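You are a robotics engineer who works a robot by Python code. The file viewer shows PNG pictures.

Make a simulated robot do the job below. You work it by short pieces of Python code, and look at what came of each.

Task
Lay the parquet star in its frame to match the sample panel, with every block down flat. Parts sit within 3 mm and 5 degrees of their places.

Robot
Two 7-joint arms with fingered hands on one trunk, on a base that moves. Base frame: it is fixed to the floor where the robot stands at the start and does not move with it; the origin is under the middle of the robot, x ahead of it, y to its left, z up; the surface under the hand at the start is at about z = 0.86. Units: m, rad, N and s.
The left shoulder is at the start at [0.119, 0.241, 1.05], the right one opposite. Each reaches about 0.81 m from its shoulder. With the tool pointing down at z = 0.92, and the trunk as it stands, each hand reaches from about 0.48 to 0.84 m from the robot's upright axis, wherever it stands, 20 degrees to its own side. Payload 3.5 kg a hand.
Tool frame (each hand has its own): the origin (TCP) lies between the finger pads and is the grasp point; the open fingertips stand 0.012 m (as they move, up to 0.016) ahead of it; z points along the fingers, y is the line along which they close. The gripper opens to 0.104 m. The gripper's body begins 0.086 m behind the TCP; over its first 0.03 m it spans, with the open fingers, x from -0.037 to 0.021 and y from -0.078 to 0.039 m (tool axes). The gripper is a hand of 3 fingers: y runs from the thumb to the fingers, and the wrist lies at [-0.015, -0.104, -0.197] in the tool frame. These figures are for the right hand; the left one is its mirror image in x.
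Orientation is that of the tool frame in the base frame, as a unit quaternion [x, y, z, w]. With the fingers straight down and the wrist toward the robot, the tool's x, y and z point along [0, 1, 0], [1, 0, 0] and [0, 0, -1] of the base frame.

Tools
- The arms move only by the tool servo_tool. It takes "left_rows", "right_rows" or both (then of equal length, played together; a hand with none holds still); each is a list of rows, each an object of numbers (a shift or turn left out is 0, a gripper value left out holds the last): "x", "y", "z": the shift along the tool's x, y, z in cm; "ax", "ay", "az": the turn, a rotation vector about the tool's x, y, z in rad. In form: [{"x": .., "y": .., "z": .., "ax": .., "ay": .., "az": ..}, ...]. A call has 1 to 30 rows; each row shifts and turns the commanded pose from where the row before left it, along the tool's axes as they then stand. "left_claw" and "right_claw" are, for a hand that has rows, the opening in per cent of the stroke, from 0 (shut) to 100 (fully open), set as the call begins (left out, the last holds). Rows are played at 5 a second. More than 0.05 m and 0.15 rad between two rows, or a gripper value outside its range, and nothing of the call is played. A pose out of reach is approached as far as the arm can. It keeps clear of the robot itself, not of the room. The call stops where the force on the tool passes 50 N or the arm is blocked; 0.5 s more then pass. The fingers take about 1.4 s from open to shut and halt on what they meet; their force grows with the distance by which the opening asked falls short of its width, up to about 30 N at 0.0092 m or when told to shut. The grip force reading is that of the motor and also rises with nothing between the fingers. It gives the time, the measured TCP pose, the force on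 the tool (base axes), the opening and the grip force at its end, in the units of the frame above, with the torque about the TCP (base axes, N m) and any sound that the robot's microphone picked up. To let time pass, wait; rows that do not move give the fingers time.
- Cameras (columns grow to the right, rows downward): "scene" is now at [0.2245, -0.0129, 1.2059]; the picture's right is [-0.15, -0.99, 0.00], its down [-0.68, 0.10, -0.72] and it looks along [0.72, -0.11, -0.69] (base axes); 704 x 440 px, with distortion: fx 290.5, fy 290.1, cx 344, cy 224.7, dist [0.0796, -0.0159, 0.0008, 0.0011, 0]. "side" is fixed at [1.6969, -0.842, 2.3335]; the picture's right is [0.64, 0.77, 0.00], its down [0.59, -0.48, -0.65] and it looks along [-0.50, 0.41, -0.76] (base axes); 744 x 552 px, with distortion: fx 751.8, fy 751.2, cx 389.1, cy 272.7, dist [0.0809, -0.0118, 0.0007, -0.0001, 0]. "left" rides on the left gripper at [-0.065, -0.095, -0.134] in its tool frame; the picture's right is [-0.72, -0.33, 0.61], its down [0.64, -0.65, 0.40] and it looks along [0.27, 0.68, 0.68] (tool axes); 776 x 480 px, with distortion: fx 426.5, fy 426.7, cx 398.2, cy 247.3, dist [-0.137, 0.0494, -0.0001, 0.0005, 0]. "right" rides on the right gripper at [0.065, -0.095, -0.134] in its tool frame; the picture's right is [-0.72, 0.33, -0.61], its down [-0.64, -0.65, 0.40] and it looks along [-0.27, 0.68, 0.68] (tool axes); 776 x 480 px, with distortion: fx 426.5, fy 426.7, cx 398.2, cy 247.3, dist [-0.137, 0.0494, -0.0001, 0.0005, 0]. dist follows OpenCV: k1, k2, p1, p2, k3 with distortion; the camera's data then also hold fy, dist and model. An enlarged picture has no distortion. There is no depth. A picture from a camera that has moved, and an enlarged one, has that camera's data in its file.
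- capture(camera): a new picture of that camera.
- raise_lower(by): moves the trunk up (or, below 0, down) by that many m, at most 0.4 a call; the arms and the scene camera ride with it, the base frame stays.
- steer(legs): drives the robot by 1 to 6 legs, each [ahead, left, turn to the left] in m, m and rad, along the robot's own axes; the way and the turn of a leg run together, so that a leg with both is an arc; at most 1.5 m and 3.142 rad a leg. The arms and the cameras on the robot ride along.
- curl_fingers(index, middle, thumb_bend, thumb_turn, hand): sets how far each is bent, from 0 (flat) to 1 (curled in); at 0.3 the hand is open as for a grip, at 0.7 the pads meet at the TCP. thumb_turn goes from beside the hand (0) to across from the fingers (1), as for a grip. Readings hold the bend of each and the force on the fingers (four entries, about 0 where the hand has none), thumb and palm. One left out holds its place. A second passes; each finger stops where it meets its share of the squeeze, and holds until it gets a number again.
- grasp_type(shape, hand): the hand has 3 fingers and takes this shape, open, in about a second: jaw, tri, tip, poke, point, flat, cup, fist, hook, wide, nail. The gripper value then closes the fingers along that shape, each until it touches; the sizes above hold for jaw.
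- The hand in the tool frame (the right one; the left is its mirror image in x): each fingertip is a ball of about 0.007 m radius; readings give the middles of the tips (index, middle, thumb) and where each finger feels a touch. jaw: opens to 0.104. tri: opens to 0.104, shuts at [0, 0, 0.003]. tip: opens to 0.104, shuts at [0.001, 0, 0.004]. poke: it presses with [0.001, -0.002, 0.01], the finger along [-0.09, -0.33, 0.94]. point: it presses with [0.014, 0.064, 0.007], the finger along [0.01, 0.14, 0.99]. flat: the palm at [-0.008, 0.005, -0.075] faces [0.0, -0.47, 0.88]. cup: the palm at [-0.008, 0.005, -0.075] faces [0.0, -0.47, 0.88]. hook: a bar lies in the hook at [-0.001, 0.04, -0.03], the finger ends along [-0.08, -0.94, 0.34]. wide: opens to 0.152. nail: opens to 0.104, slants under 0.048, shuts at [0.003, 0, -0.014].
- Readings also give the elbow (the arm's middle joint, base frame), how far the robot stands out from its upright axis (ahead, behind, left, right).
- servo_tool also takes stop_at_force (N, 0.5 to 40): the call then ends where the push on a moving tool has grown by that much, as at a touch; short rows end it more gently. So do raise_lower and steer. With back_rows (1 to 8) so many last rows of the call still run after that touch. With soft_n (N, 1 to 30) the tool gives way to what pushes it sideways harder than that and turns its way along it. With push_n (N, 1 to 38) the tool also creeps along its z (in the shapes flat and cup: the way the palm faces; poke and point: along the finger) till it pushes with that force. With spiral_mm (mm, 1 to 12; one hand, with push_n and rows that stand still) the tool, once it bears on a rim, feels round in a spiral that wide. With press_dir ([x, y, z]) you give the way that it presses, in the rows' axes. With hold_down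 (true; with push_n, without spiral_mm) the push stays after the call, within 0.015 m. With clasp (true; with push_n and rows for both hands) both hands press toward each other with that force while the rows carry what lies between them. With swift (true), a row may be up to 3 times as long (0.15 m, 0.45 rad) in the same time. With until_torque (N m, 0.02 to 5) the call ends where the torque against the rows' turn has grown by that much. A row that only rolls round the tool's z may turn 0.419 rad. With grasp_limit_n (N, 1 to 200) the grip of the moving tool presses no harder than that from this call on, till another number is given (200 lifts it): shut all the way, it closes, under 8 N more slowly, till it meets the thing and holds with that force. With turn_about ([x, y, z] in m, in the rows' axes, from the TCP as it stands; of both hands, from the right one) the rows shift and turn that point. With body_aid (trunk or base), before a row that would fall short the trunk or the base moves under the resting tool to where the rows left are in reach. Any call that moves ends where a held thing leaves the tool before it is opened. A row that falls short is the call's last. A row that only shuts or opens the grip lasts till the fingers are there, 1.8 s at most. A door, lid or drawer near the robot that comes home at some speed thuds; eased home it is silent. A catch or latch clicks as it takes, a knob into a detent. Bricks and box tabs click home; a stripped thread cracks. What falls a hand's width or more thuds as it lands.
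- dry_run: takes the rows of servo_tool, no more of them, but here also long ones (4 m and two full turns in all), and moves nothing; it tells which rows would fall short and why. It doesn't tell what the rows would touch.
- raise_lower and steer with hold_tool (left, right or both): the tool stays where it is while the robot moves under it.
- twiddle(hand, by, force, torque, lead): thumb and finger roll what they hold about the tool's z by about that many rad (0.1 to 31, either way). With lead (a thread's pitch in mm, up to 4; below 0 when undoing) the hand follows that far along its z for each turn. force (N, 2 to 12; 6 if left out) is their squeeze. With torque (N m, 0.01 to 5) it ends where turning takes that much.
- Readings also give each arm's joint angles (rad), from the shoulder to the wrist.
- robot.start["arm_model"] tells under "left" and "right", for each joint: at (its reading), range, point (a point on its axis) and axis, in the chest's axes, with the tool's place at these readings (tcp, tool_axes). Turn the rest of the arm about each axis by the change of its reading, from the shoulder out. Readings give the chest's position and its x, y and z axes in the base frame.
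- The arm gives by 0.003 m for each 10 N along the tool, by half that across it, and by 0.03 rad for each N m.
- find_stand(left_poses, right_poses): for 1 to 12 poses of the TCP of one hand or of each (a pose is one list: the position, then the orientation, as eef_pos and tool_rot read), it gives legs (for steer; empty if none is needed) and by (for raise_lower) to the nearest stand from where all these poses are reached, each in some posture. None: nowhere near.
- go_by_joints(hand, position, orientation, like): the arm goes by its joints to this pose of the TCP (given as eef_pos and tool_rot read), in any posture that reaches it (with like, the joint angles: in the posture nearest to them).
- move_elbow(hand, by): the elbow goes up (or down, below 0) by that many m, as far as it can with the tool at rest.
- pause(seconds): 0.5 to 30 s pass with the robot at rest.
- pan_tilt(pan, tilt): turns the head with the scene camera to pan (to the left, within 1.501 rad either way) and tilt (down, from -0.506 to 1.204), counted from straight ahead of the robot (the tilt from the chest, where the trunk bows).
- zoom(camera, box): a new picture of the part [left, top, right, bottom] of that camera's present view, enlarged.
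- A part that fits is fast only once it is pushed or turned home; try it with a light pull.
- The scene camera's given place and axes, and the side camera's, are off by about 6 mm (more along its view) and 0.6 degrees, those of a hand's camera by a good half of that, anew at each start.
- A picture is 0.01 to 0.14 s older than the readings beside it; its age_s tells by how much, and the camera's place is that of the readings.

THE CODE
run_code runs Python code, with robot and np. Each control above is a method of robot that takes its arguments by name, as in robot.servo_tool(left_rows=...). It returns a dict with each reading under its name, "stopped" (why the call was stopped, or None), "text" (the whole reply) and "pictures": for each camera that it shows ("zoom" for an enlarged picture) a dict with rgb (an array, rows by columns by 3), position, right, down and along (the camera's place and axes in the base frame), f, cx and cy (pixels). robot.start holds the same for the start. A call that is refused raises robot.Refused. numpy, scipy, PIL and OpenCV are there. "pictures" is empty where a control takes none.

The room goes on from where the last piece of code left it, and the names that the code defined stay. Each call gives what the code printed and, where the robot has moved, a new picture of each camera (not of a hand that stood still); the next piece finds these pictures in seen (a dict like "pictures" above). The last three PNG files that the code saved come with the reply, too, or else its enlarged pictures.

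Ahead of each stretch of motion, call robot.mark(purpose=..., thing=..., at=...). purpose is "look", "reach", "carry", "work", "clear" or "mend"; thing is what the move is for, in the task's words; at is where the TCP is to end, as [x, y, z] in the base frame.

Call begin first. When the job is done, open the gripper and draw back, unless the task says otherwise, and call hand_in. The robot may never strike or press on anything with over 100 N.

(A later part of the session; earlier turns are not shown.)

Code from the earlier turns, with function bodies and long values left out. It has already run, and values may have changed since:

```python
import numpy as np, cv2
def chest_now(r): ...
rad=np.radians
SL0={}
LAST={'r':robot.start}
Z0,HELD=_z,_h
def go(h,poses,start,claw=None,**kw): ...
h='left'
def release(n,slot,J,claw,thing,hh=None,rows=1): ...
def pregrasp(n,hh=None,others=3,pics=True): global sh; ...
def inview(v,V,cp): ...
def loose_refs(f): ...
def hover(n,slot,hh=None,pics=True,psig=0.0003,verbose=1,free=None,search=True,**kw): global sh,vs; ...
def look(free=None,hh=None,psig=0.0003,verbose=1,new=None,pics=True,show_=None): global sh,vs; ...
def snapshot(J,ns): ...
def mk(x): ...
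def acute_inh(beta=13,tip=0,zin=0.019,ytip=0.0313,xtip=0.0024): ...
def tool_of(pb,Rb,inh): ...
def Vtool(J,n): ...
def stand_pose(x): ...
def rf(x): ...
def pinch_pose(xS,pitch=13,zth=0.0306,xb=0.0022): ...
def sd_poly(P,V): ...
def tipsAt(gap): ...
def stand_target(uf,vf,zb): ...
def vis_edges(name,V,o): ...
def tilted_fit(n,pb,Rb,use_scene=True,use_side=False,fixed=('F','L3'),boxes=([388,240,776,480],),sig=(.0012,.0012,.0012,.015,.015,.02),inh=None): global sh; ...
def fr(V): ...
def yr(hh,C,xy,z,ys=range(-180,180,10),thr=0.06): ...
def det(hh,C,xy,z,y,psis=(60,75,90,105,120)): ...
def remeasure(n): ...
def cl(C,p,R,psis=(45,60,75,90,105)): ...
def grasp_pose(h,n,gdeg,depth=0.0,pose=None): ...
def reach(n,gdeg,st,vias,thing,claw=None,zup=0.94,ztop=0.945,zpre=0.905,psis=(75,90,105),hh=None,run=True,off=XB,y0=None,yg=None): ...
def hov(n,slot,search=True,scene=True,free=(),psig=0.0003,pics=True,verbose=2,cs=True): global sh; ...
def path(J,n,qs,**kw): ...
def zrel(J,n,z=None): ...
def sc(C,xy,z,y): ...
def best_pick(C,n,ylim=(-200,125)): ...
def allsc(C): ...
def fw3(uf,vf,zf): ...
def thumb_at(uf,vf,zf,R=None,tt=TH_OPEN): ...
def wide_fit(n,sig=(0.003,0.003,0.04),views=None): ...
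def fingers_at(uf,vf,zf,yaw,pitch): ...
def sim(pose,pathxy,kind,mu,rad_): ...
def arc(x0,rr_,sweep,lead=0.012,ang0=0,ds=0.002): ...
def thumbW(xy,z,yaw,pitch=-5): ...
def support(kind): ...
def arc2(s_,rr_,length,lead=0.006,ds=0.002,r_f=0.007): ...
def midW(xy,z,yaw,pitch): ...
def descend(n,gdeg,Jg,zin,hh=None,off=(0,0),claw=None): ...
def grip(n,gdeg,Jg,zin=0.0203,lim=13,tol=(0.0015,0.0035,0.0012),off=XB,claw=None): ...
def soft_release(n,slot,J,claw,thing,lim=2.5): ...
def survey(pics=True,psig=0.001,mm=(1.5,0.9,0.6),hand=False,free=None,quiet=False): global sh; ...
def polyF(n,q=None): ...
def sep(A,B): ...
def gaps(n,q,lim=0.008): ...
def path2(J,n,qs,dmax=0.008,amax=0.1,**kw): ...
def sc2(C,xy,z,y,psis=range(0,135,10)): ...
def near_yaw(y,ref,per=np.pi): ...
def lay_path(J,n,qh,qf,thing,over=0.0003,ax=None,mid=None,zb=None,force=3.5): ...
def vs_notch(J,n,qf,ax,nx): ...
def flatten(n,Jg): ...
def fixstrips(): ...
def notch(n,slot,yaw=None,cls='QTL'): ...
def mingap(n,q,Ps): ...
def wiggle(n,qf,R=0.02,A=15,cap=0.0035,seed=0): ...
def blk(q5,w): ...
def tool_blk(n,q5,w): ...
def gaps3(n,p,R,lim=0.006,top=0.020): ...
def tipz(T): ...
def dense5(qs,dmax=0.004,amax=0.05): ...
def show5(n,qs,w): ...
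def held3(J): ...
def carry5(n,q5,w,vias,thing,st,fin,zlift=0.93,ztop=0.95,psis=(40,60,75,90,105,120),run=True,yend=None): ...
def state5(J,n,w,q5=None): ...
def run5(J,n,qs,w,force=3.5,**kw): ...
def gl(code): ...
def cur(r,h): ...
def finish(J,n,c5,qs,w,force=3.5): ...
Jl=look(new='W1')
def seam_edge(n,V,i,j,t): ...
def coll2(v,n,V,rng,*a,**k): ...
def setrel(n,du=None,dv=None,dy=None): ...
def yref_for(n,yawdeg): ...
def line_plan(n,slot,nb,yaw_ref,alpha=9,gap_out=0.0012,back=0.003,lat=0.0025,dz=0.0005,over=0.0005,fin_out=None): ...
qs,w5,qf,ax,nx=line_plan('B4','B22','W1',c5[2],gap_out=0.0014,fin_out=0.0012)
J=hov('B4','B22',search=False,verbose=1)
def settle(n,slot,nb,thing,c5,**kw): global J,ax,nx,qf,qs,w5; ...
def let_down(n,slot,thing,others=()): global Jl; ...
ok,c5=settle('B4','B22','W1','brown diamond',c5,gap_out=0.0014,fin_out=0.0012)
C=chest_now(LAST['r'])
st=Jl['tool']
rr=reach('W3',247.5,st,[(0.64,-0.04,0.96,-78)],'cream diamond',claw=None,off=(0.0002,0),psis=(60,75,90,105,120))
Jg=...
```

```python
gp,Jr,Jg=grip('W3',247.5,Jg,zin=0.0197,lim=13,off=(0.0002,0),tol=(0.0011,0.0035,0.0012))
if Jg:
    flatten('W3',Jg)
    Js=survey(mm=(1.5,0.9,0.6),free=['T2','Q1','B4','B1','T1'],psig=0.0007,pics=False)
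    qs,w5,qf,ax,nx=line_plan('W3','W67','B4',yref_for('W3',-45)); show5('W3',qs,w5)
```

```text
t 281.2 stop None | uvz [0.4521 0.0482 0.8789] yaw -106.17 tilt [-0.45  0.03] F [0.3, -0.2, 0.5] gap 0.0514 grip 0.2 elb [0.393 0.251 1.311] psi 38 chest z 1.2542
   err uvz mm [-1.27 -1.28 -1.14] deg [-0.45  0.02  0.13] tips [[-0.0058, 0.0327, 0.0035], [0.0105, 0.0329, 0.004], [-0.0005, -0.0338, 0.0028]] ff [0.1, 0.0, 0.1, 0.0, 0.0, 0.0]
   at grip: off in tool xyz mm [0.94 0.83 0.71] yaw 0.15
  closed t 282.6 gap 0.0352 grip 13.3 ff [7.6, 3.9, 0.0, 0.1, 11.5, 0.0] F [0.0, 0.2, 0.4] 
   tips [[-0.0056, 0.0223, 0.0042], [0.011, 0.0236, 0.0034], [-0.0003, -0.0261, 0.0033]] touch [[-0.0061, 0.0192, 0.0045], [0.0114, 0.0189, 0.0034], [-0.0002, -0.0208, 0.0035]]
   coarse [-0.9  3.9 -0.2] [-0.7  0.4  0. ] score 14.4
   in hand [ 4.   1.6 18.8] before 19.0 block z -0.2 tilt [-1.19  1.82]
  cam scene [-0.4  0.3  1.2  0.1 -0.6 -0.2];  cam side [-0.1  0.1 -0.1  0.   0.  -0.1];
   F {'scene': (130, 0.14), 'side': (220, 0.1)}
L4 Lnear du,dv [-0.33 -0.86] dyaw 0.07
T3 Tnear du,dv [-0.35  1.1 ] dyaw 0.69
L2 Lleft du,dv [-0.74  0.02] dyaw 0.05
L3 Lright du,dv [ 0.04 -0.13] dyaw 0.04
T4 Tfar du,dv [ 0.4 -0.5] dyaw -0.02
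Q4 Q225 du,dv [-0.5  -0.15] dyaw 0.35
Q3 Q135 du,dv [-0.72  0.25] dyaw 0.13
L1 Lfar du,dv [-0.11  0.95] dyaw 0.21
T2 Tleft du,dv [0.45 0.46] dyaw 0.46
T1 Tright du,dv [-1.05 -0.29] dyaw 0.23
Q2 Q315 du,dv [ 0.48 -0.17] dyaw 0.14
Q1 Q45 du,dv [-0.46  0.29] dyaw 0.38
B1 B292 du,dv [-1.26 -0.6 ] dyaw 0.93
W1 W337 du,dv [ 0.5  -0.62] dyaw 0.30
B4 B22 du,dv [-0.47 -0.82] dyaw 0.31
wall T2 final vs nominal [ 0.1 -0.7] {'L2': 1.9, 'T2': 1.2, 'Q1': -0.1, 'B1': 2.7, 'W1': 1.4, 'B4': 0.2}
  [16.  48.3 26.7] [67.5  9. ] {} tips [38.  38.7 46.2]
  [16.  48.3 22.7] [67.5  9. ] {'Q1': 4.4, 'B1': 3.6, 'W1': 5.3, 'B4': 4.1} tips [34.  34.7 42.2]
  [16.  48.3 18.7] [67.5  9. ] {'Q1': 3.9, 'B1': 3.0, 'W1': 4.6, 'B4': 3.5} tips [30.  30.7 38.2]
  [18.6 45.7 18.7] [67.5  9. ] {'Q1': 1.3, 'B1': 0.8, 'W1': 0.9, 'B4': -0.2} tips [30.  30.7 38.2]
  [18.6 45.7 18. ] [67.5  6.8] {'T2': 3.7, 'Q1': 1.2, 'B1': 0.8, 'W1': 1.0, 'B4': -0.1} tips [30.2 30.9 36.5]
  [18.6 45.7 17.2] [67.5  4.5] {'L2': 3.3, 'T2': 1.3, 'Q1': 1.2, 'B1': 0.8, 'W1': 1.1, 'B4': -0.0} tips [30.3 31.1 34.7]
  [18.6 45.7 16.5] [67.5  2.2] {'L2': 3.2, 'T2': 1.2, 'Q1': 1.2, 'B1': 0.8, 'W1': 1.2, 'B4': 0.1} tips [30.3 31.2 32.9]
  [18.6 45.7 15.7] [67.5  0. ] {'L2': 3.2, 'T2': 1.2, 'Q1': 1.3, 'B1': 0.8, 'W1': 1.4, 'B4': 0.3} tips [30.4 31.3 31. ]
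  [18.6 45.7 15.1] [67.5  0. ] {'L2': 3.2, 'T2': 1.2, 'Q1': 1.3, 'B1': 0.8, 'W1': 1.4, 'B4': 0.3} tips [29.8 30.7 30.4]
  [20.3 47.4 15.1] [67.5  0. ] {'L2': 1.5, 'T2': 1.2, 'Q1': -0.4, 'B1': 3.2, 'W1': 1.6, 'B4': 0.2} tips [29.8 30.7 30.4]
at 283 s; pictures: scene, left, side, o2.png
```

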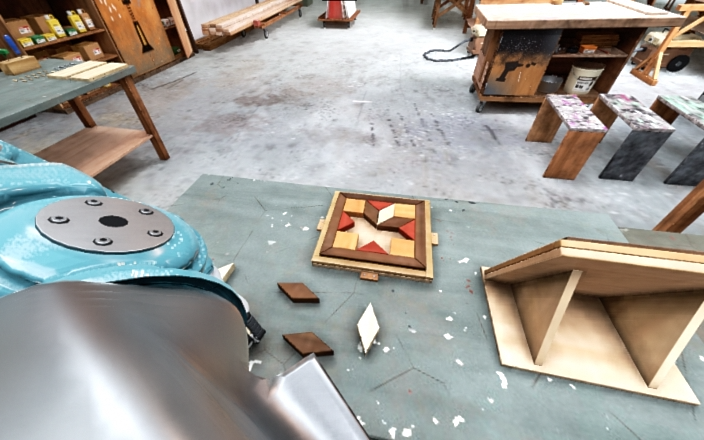

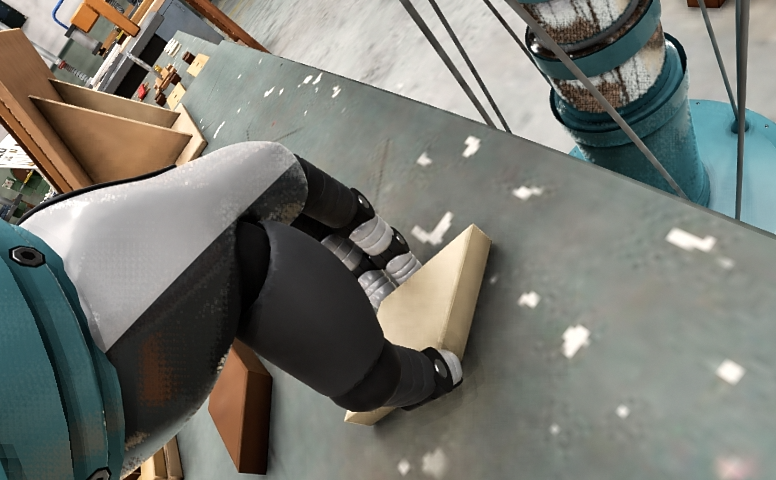

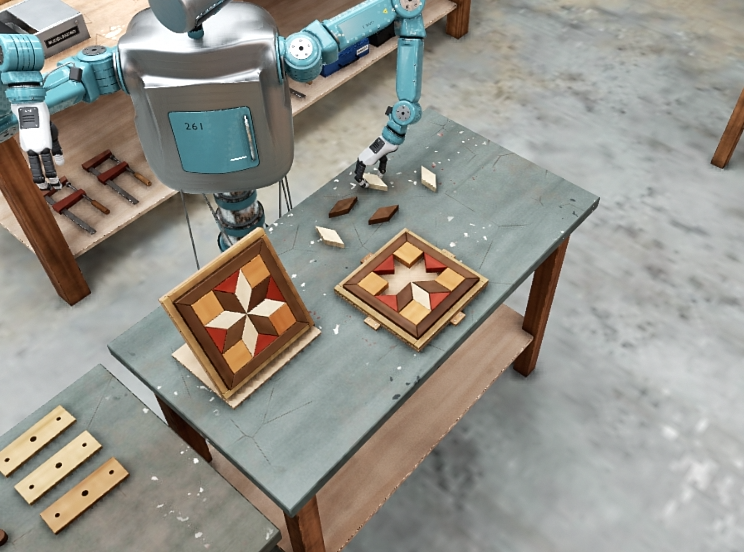

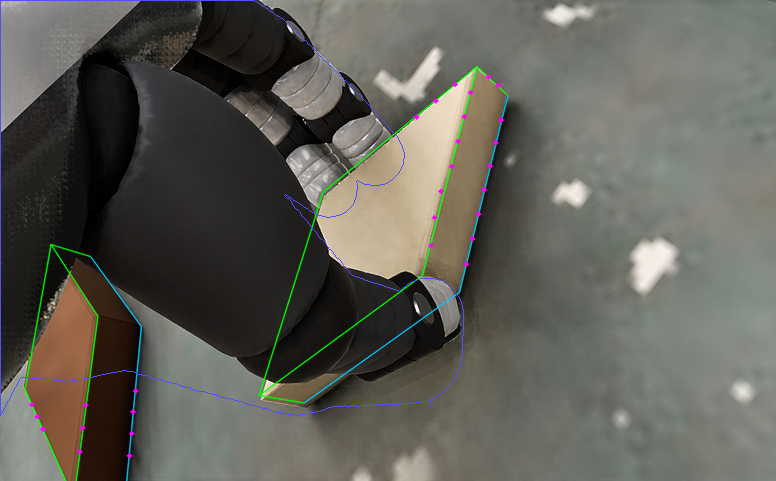

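```python
KW5=dict(back=0.0037,gap_out=0.0013,fin_out=0.0008)
qs,w5,qf,ax,nx=line_plan('W3','W67','B4',yref_for('W3',-45),**KW5)
qh=qs[0].copy(); qh[3]+=0.004
rr=carry5('W3',qh,w5,[(0.63,-0.04,0.955,-75)],'cream diamond',Jg['tool'],qs[-1])
if rr:
    J=hov('W3','W67',verbose=1); c5=state5(J,'W3',w5,qh)
```

```text
wall T2 final vs nominal [ 0.1 -0.2] {'L2': 1.3, 'T2': 0.8, 'Q1': -0.1, 'B1': 3.1, 'W1': 1.8, 'B4': 0.6}
15 rows; hand-sample 0.281; reach 0.293..0.464 margin [-1.98 -1.76 -1.87 -0.08  0.15  0.22] arm clear [0.33  0.303 0.253 0.2   0.147 0.097]
t 286.2 stop None | uvz [ 0.8009 -0.1321  0.9201] yaw -44.45 tilt [8.61 0.07] F [0.2, 0.0, -0.7] gap 0.0339 grip 12.8 elb [0.591 0.057 1.317] psi 40 chest z 1.2539
   err uvz mm [-0.9  -1.55 -1.81] deg [-0.25  0.16 -0.27] tips [[-0.0052, 0.0233, 0.0047], [0.0113, 0.0237, 0.0045], [-0.0003, -0.0261, 0.0033]] ff [8.0, 4.5, 0.1, 0.0, 12.5, 0.1]
   coarse [ 0.2 -0.7  0.2] [-0.4  0.9 -0.4] score 12.3
  cam left [-1.3  0.1 -0.3 -2.1  3.1 -2. ];  cam scene [-0.3  0.1  1.7 -0.1 -0.8 -0.6];  cam side [-0.1  0.  -0.  -0.   0.  -0.2];
   F {'side': (148, 0.1), 'left': (20, 0.09), 'scene': (18, 0.14)}
   W3 {'side': (40, 0.13), 'left': (34, 0.13), 'scene': (21, 0.2)}
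   in-hand change [ 0.25 -0.96 -0.76] [-1.06  0.29 -0.34]
   held vs slot: du,dv mm [-5.63  0.61] dyaw 0.23 bottom over floor mm [33.6 32.7 26.9 27.8] tilt [ 4.8  -6.01] inh [ 4.7  0.1 18.2]
   tool uvz [ 0.8011 -0.1315  0.9206] yaw -44.37
   xc [-1.2 -0.3 -1.2 -5.4  1.6 -2.9] reading [ 0.8009 -0.1321  0.9201]
   held [14.2 48.4 30.3] yaw 67.73 alpha 7.67 side tilt 0.85 gaps3 {} tips [40.1 40.2 49. ]
   vs plan: uphill 1.31 side 0.50 z -0.48 yaw 0.23
at 286 s; pictures: scene, left, side, o1.png
```

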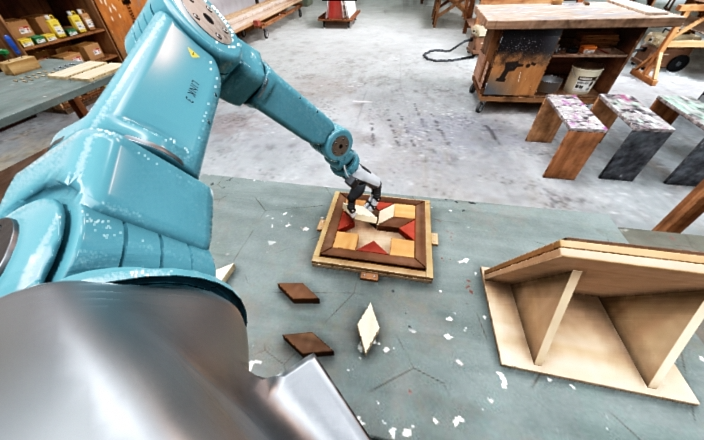

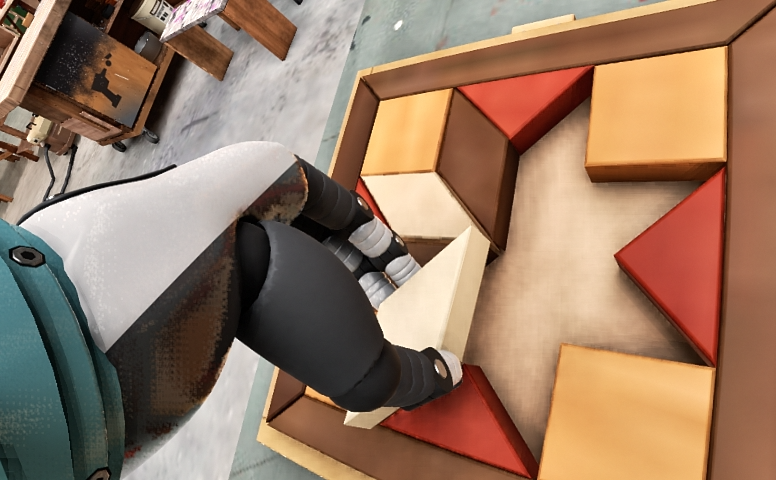

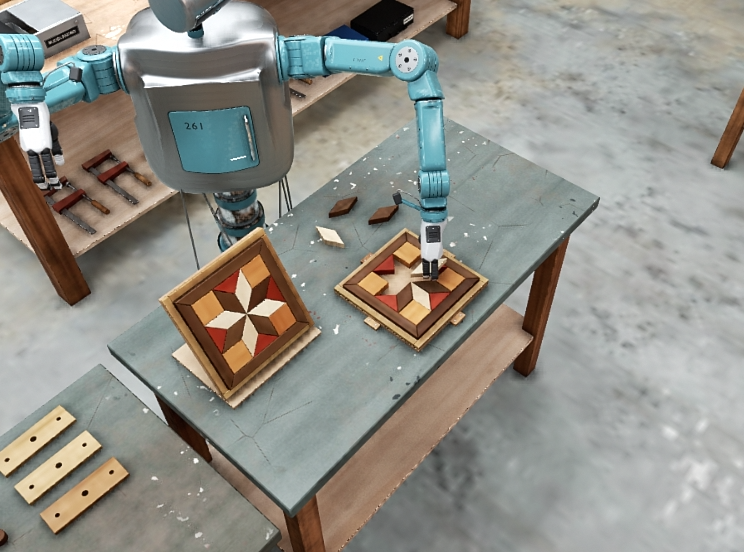

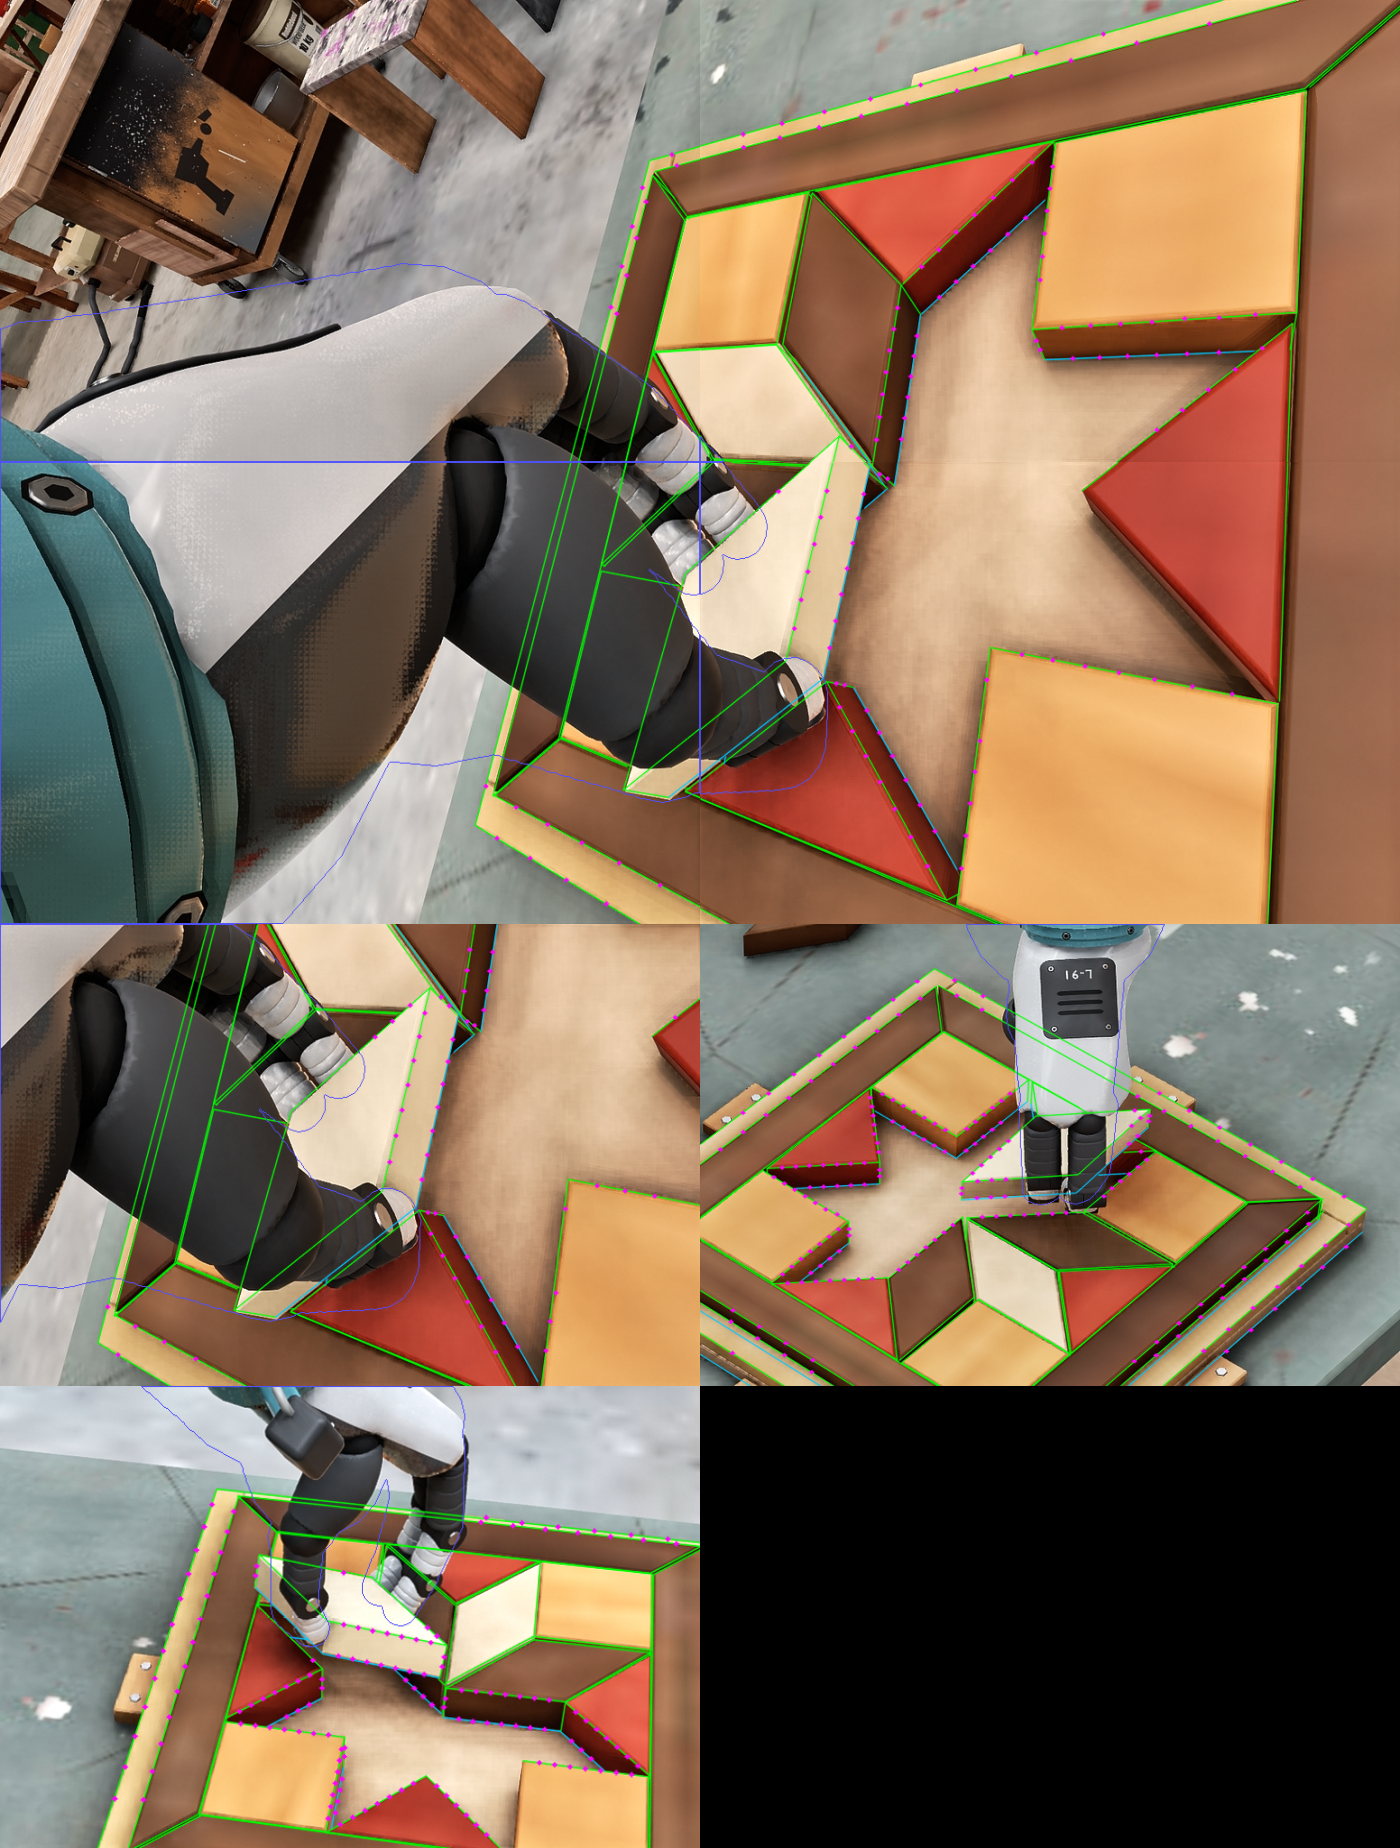

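```python
_line_plan=line_plan
def line_plan(n,slot,nb,yaw_ref,tipmin=29.3,**kw):
    qs,nr,qf,ax,nx=_line_plan(n,slot,nb,yaw_ref,**kw)
    for q in qs: q[3]+=max(0,tipmin-tipz(tool_blk(n,q,nr)).min())/1000
    return qs,nr,qf,ax,nx
qs,w5,qf,ax,nx=line_plan('W3','W67','B4',c5[2],**KW5); show5('W3',qs,w5)
rr=run5(J,'W3',qs[:3],w5)
J=hov('W3','W67',search=False,verbose=1); c5=state5(J,'W3',w5,qs[2])
print('flat gaps',gaps('W3',c5[:3],0.005))
```

```text
wall T2 final vs nominal [ 0.1 -0.2] {'L2': 1.3, 'T2': 0.8, 'Q1': -0.1, 'B1': 3.1, 'W1': 1.8, 'B4': 0.6}
  [15.5 47.8 26.7] [67.5  9. ] {} tips [36.1 36.  46.1]
  [15.5 47.8 23.4] [67.5  9. ] {} tips [32.8 32.6 42.8]
  [15.5 47.8 20.1] [67.5  9. ] {'Q1': 4.6, 'B1': 3.2, 'W1': 4.9, 'B4': 3.7} tips [29.5 29.3 39.4]
  [18.1 45.2 20.1] [67.5  9. ] {'Q1': 1.9, 'B1': 0.1, 'W1': 1.1, 'B4': -0.1} tips [29.5 29.3 39.4]
  [18.1 45.2 19.1] [67.5  6.8] {'Q1': 1.8, 'B1': 0.1, 'W1': 1.0, 'B4': -0.1} tips [29.5 29.3 37.5]
  [18.1 45.2 18.1] [67.5  4.5] {'L2': 3.8, 'T2': 1.4, 'Q1': 1.7, 'B1': 0.1, 'W1': 1.1, 'B4': -0.0} tips [29.5 29.3 35.6]
  [18.1 45.2 17.2] [67.5  2.2] {'L2': 3.8, 'T2': 1.3, 'Q1': 1.7, 'B1': 0.1, 'W1': 1.2, 'B4': 0.0} tips [29.4 29.3 33.7]
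  [18.1 45.2 16.2] [67.5  0. ] {'L2': 3.8, 'T2': 1.3, 'Q1': 1.7, 'B1': 0.1, 'W1': 1.3, 'B4': 0.2} tips [29.4 29.3 31.7]
  [18.1 45.2 16.2] [67.5  0. ] {'L2': 3.8, 'T2': 1.3, 'Q1': 1.7, 'B1': 0.1, 'W1': 1.3, 'B4': 0.2} tips [29.4 29.3 31.7]
  [20.3 48.  16.2] [67.5  0. ] {'L2': 1.0, 'T2': 0.8, 'Q1': -0.4, 'B1': 3.6, 'W1': 2.1, 'B4': 0.6} tips [29.4 29.3 31.7]
t 287.3 stop None | uvz [ 0.8062 -0.1351  0.9098] yaw -44.93 tilt [10.18 -0.93] F [0.4, 0.3, -0.7] gap 0.0339 grip 12.4 elb [0.595 0.054 1.302] psi 42 chest z 1.2539
   err uvz mm [ 0.64 -0.31 -0.6 ] deg [ 0.09  0.01 -0.05] tips [[-0.0052, 0.0233, 0.0047], [0.0113, 0.0237, 0.0045], [-0.0003, -0.0261, 0.0033]] ff [7.9, 4.6, 0.1, 0.0, 12.5, 0.1]
  cam left [-0.3  0.3 -1.9 -1.   1.8  1.9];  cam scene [-0.2 -0.1  1.3 -0.4 -0.7 -0.6];  cam side [-0.1  0.  -0.  -0.   0.  -0.1];
   F {'side': (154, 0.11), 'left': (18, 0.08), 'scene': (19, 0.16)}
   W3 {'side': (40, 0.1), 'left': (34, 0.09), 'scene': (22, 0.27)}
   in-hand change [0.06 0.16 0.03] [-0.4   0.21 -0.05]
   held vs slot: du,dv mm [-2.02 -2.08] dyaw -0.35 bottom over floor mm [24.1 23.9 17.7 18. ] tilt [ 5.98 -6.41] inh [ 4.8  0.2 18.2]
   tool uvz [ 0.8051 -0.1342  0.9112] yaw -45.01
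   xc [-0.6 -0.1 -2.6 -4.3  2.  -0.1] reading [ 0.8062 -0.1351  0.9098]
   held [17.8 45.7 20.9] yaw 67.15 alpha 8.80 side tilt 0.31 gaps3 {'Q1': 2.4, 'B1': 0.2, 'W1': 1.9, 'B4': 0.7} tips [30.2 30.1 40.4]
   vs plan: uphill 0.66 side -0.14 z 0.82 yaw -0.35
flat gaps {'L2': 3.4, 'T2': 0.6, 'Q1': 1.8, 'B1': 0.6, 'W1': 2.2, 'B4': 0.8}
at 287 s; pictures: scene, left, side, o1.png
```

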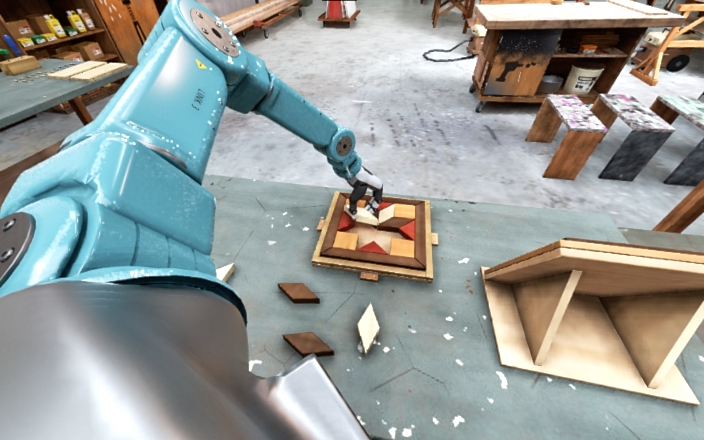

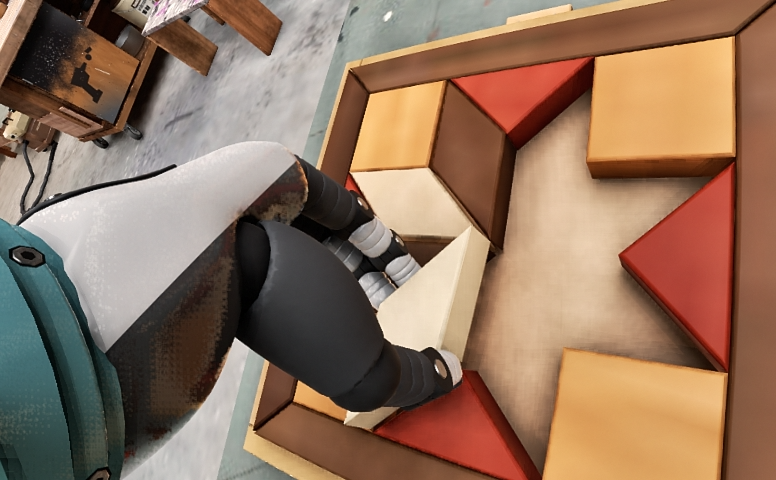

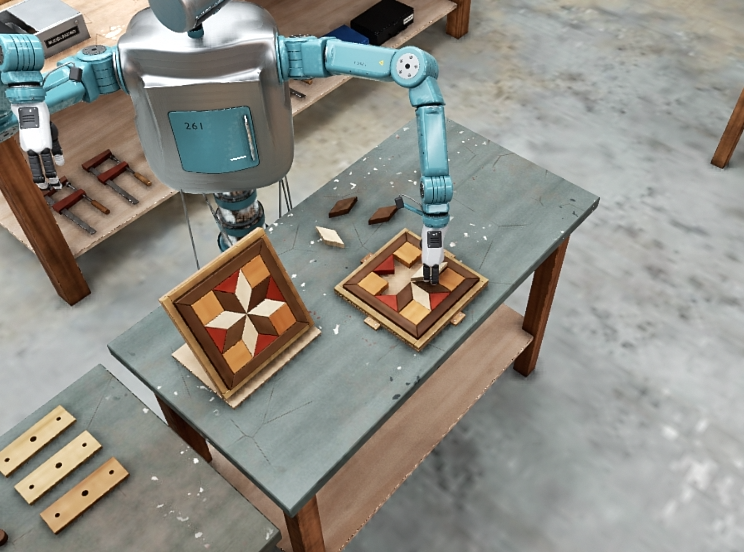

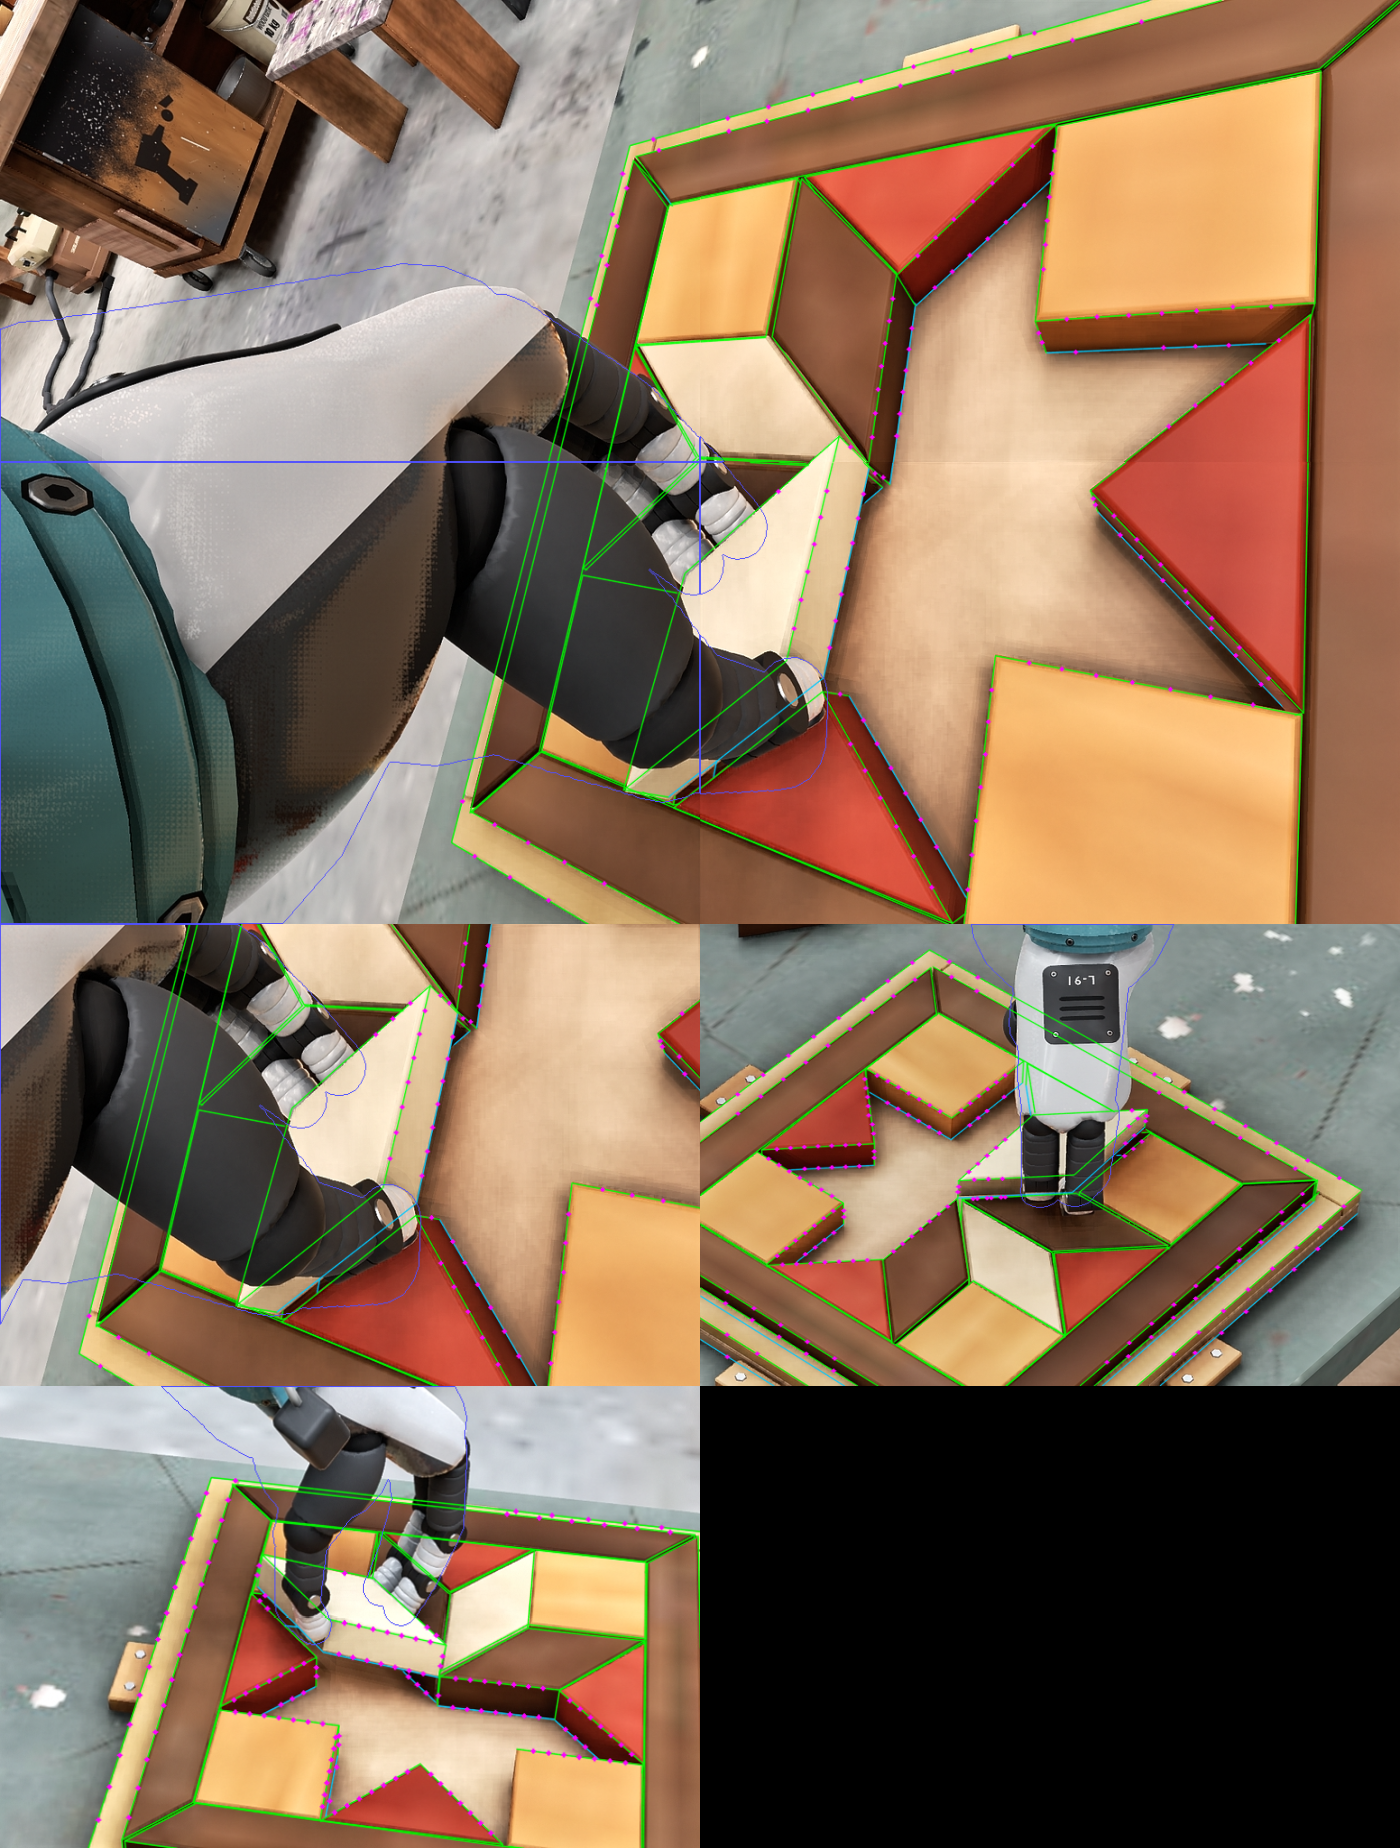

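```python
def finish(J,n,c5,qs,w,force=3.5):
    m=qs[2]*0.75+qs[3]*0.25; seq=[c5,m]+[q for i,q in enumerate(qs[3:]) if i==0 or np.abs(q-qs[2+i]).max()>1e-4]
    return go(h,[tool_blk(n,q,w) for q in dense5(seq,dmax=0.004,amax=0.06)[1:]],J['tool'],stop_at_force=force)
def settle(n,slot,nb,thing,c5,**kw):
    global J,qs,w5,qf,ax,nx
    qs,w5,qf,ax,nx=line_plan(n,slot,nb,c5[2],**kw)
    rr=finish(J,n,c5,qs,w5)
    J=hov(n,slot,search=False,verbose=1); c=state5(J,n,w5,qs[-1]); e=vs_notch(J,n,qf,ax,nx); p_,R_=held3(J)
    zmax=(np.c_[polyF(n,(0,0,0)),np.zeros(4)]@R_.T+p_)[:,2].max()
    return (not rr['stopped']) and abs(e[0])<1.6 and abs(e[1])<1.3 and abs(e[2])<1.3 and zmax<0.0178,c
ok,c5=settle('W3','W67','B4','cream diamond',c5,**KW5)
print(ok)
if ok: let_down('W3','W67','cream diamond')
```

```text
wall T2 final vs nominal [ 0.1 -0.2] {'L2': 1.3, 'T2': 0.8, 'Q1': -0.1, 'B1': 3.1, 'W1': 1.8, 'B4': 0.6}
t 288.5 stop None | uvz [ 0.8047 -0.1304  0.9051] yaw -44.77 tilt [ 1.46 -1.12] F [-0.1, -0.1, -0.7] gap 0.0339 grip 13.2 elb [0.59  0.08  1.296] psi 43 chest z 1.2539
   err uvz mm [-0.9  -0.45 -1.89] deg [ 0.04 -0.11  0.17] tips [[-0.0052, 0.0233, 0.0047], [0.0113, 0.0237, 0.0045], [-0.0003, -0.0261, 0.0033]] ff [8.1, 4.7, 0.1, 0.0, 12.5, 0.0]
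  cam left [-1.5  0.2  0.4 -1.8  1.3  1.5];  cam side [-0.   0.1 -0.1 -0.   0.  -0. ];
   F {'side': (155, 0.1), 'left': (17, 0.11)}
   W3 {'side': (30, 0.08), 'left': (34, 0.03)}
   in-hand change [-0.01  0.22  0.05] [-0.15  0.04  0.37]
   held vs slot: du,dv mm [0.93 0.43] dyaw -0.23 bottom over floor mm [14.9 14.7 14.6 14.8] tilt [-0.17 -0.06] inh [ 4.8  0.4 18.3]
   tool uvz [ 0.806  -0.1296  0.9054] yaw -44.80
   xc [-1.1  0.2 -0.4 -3.5 -2.3 -0.1] reading [ 0.8047 -0.1304  0.9051]
   held [20.7 48.2 14.8] yaw 67.27 alpha -0.08 side tilt 0.17 gaps3 {'L2': 0.8, 'T2': 0.9, 'Q1': -1.1, 'B1': 4.0, 'W1': 2.5, 'B4': 0.5} tips [27.9 27.7 30.5]
   vs plan: uphill -0.15 side -0.50 z -1.60 yaw -0.23
   vs notch: along 0.87 across -0.53 yaw -0.23 {'L2': 0.8, 'T2': 0.9, 'Q1': -1.1, 'B1': 4.1, 'W1': 2.5, 'B4': 0.5}
True
  released t 289.8 None gap 0.0506 F [-0.3, -0.3, 0.2] ff [0.1, 0.1, 0.1, 0.0, 0.0, 0.0]
   wide fit [-1.5 -0.6] 0.1 score 56.1
  cam left [-1.6 -0.1  0.3 -2.4  1.3  2.6];  cam side [-0.  0. -0. -0.  0. -0.];
   F {'side': (105, 0.08), 'left': (19, 0.11)}
L4 Lnear du,dv [-0.36 -0.86] dyaw 0.06
T3 Tnear du,dv [-0.28  1.03] dyaw 0.47
L2 Lleft du,dv [-0.74  0.05] dyaw 0.03
L3 Lright du,dv [ 0.04 -0.15] dyaw 0.03
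T4 Tfar du,dv [ 0.4 -0.5] dyaw -0.02
Q4 Q225 du,dv [-0.57 -0.26] dyaw 0.37
Q3 Q135 du,dv [-1.17  0.24] dyaw 0.28
L1 Lfar du,dv [-0.08  0.95] dyaw 0.22
T2 Tleft du,dv [0.48 0.49] dyaw 0.28
T1 Tright du,dv [-1.06 -0.29] dyaw 0.26
Q2 Q315 du,dv [ 0.48 -0.17] dyaw 0.14
Q1 Q45 du,dv [-0.46  0.29] dyaw 0.38
B1 B292 du,dv [-1.18 -0.36] dyaw 0.79
W1 W337 du,dv [ 0.5  -0.62] dyaw 0.30
B4 B22 du,dv [-0.47 -0.82] dyaw 0.31
W3 W67 du,dv [-0.4  -0.13] dyaw 0.10
at 290 s; pictures: scene, left, side, o1.png
```

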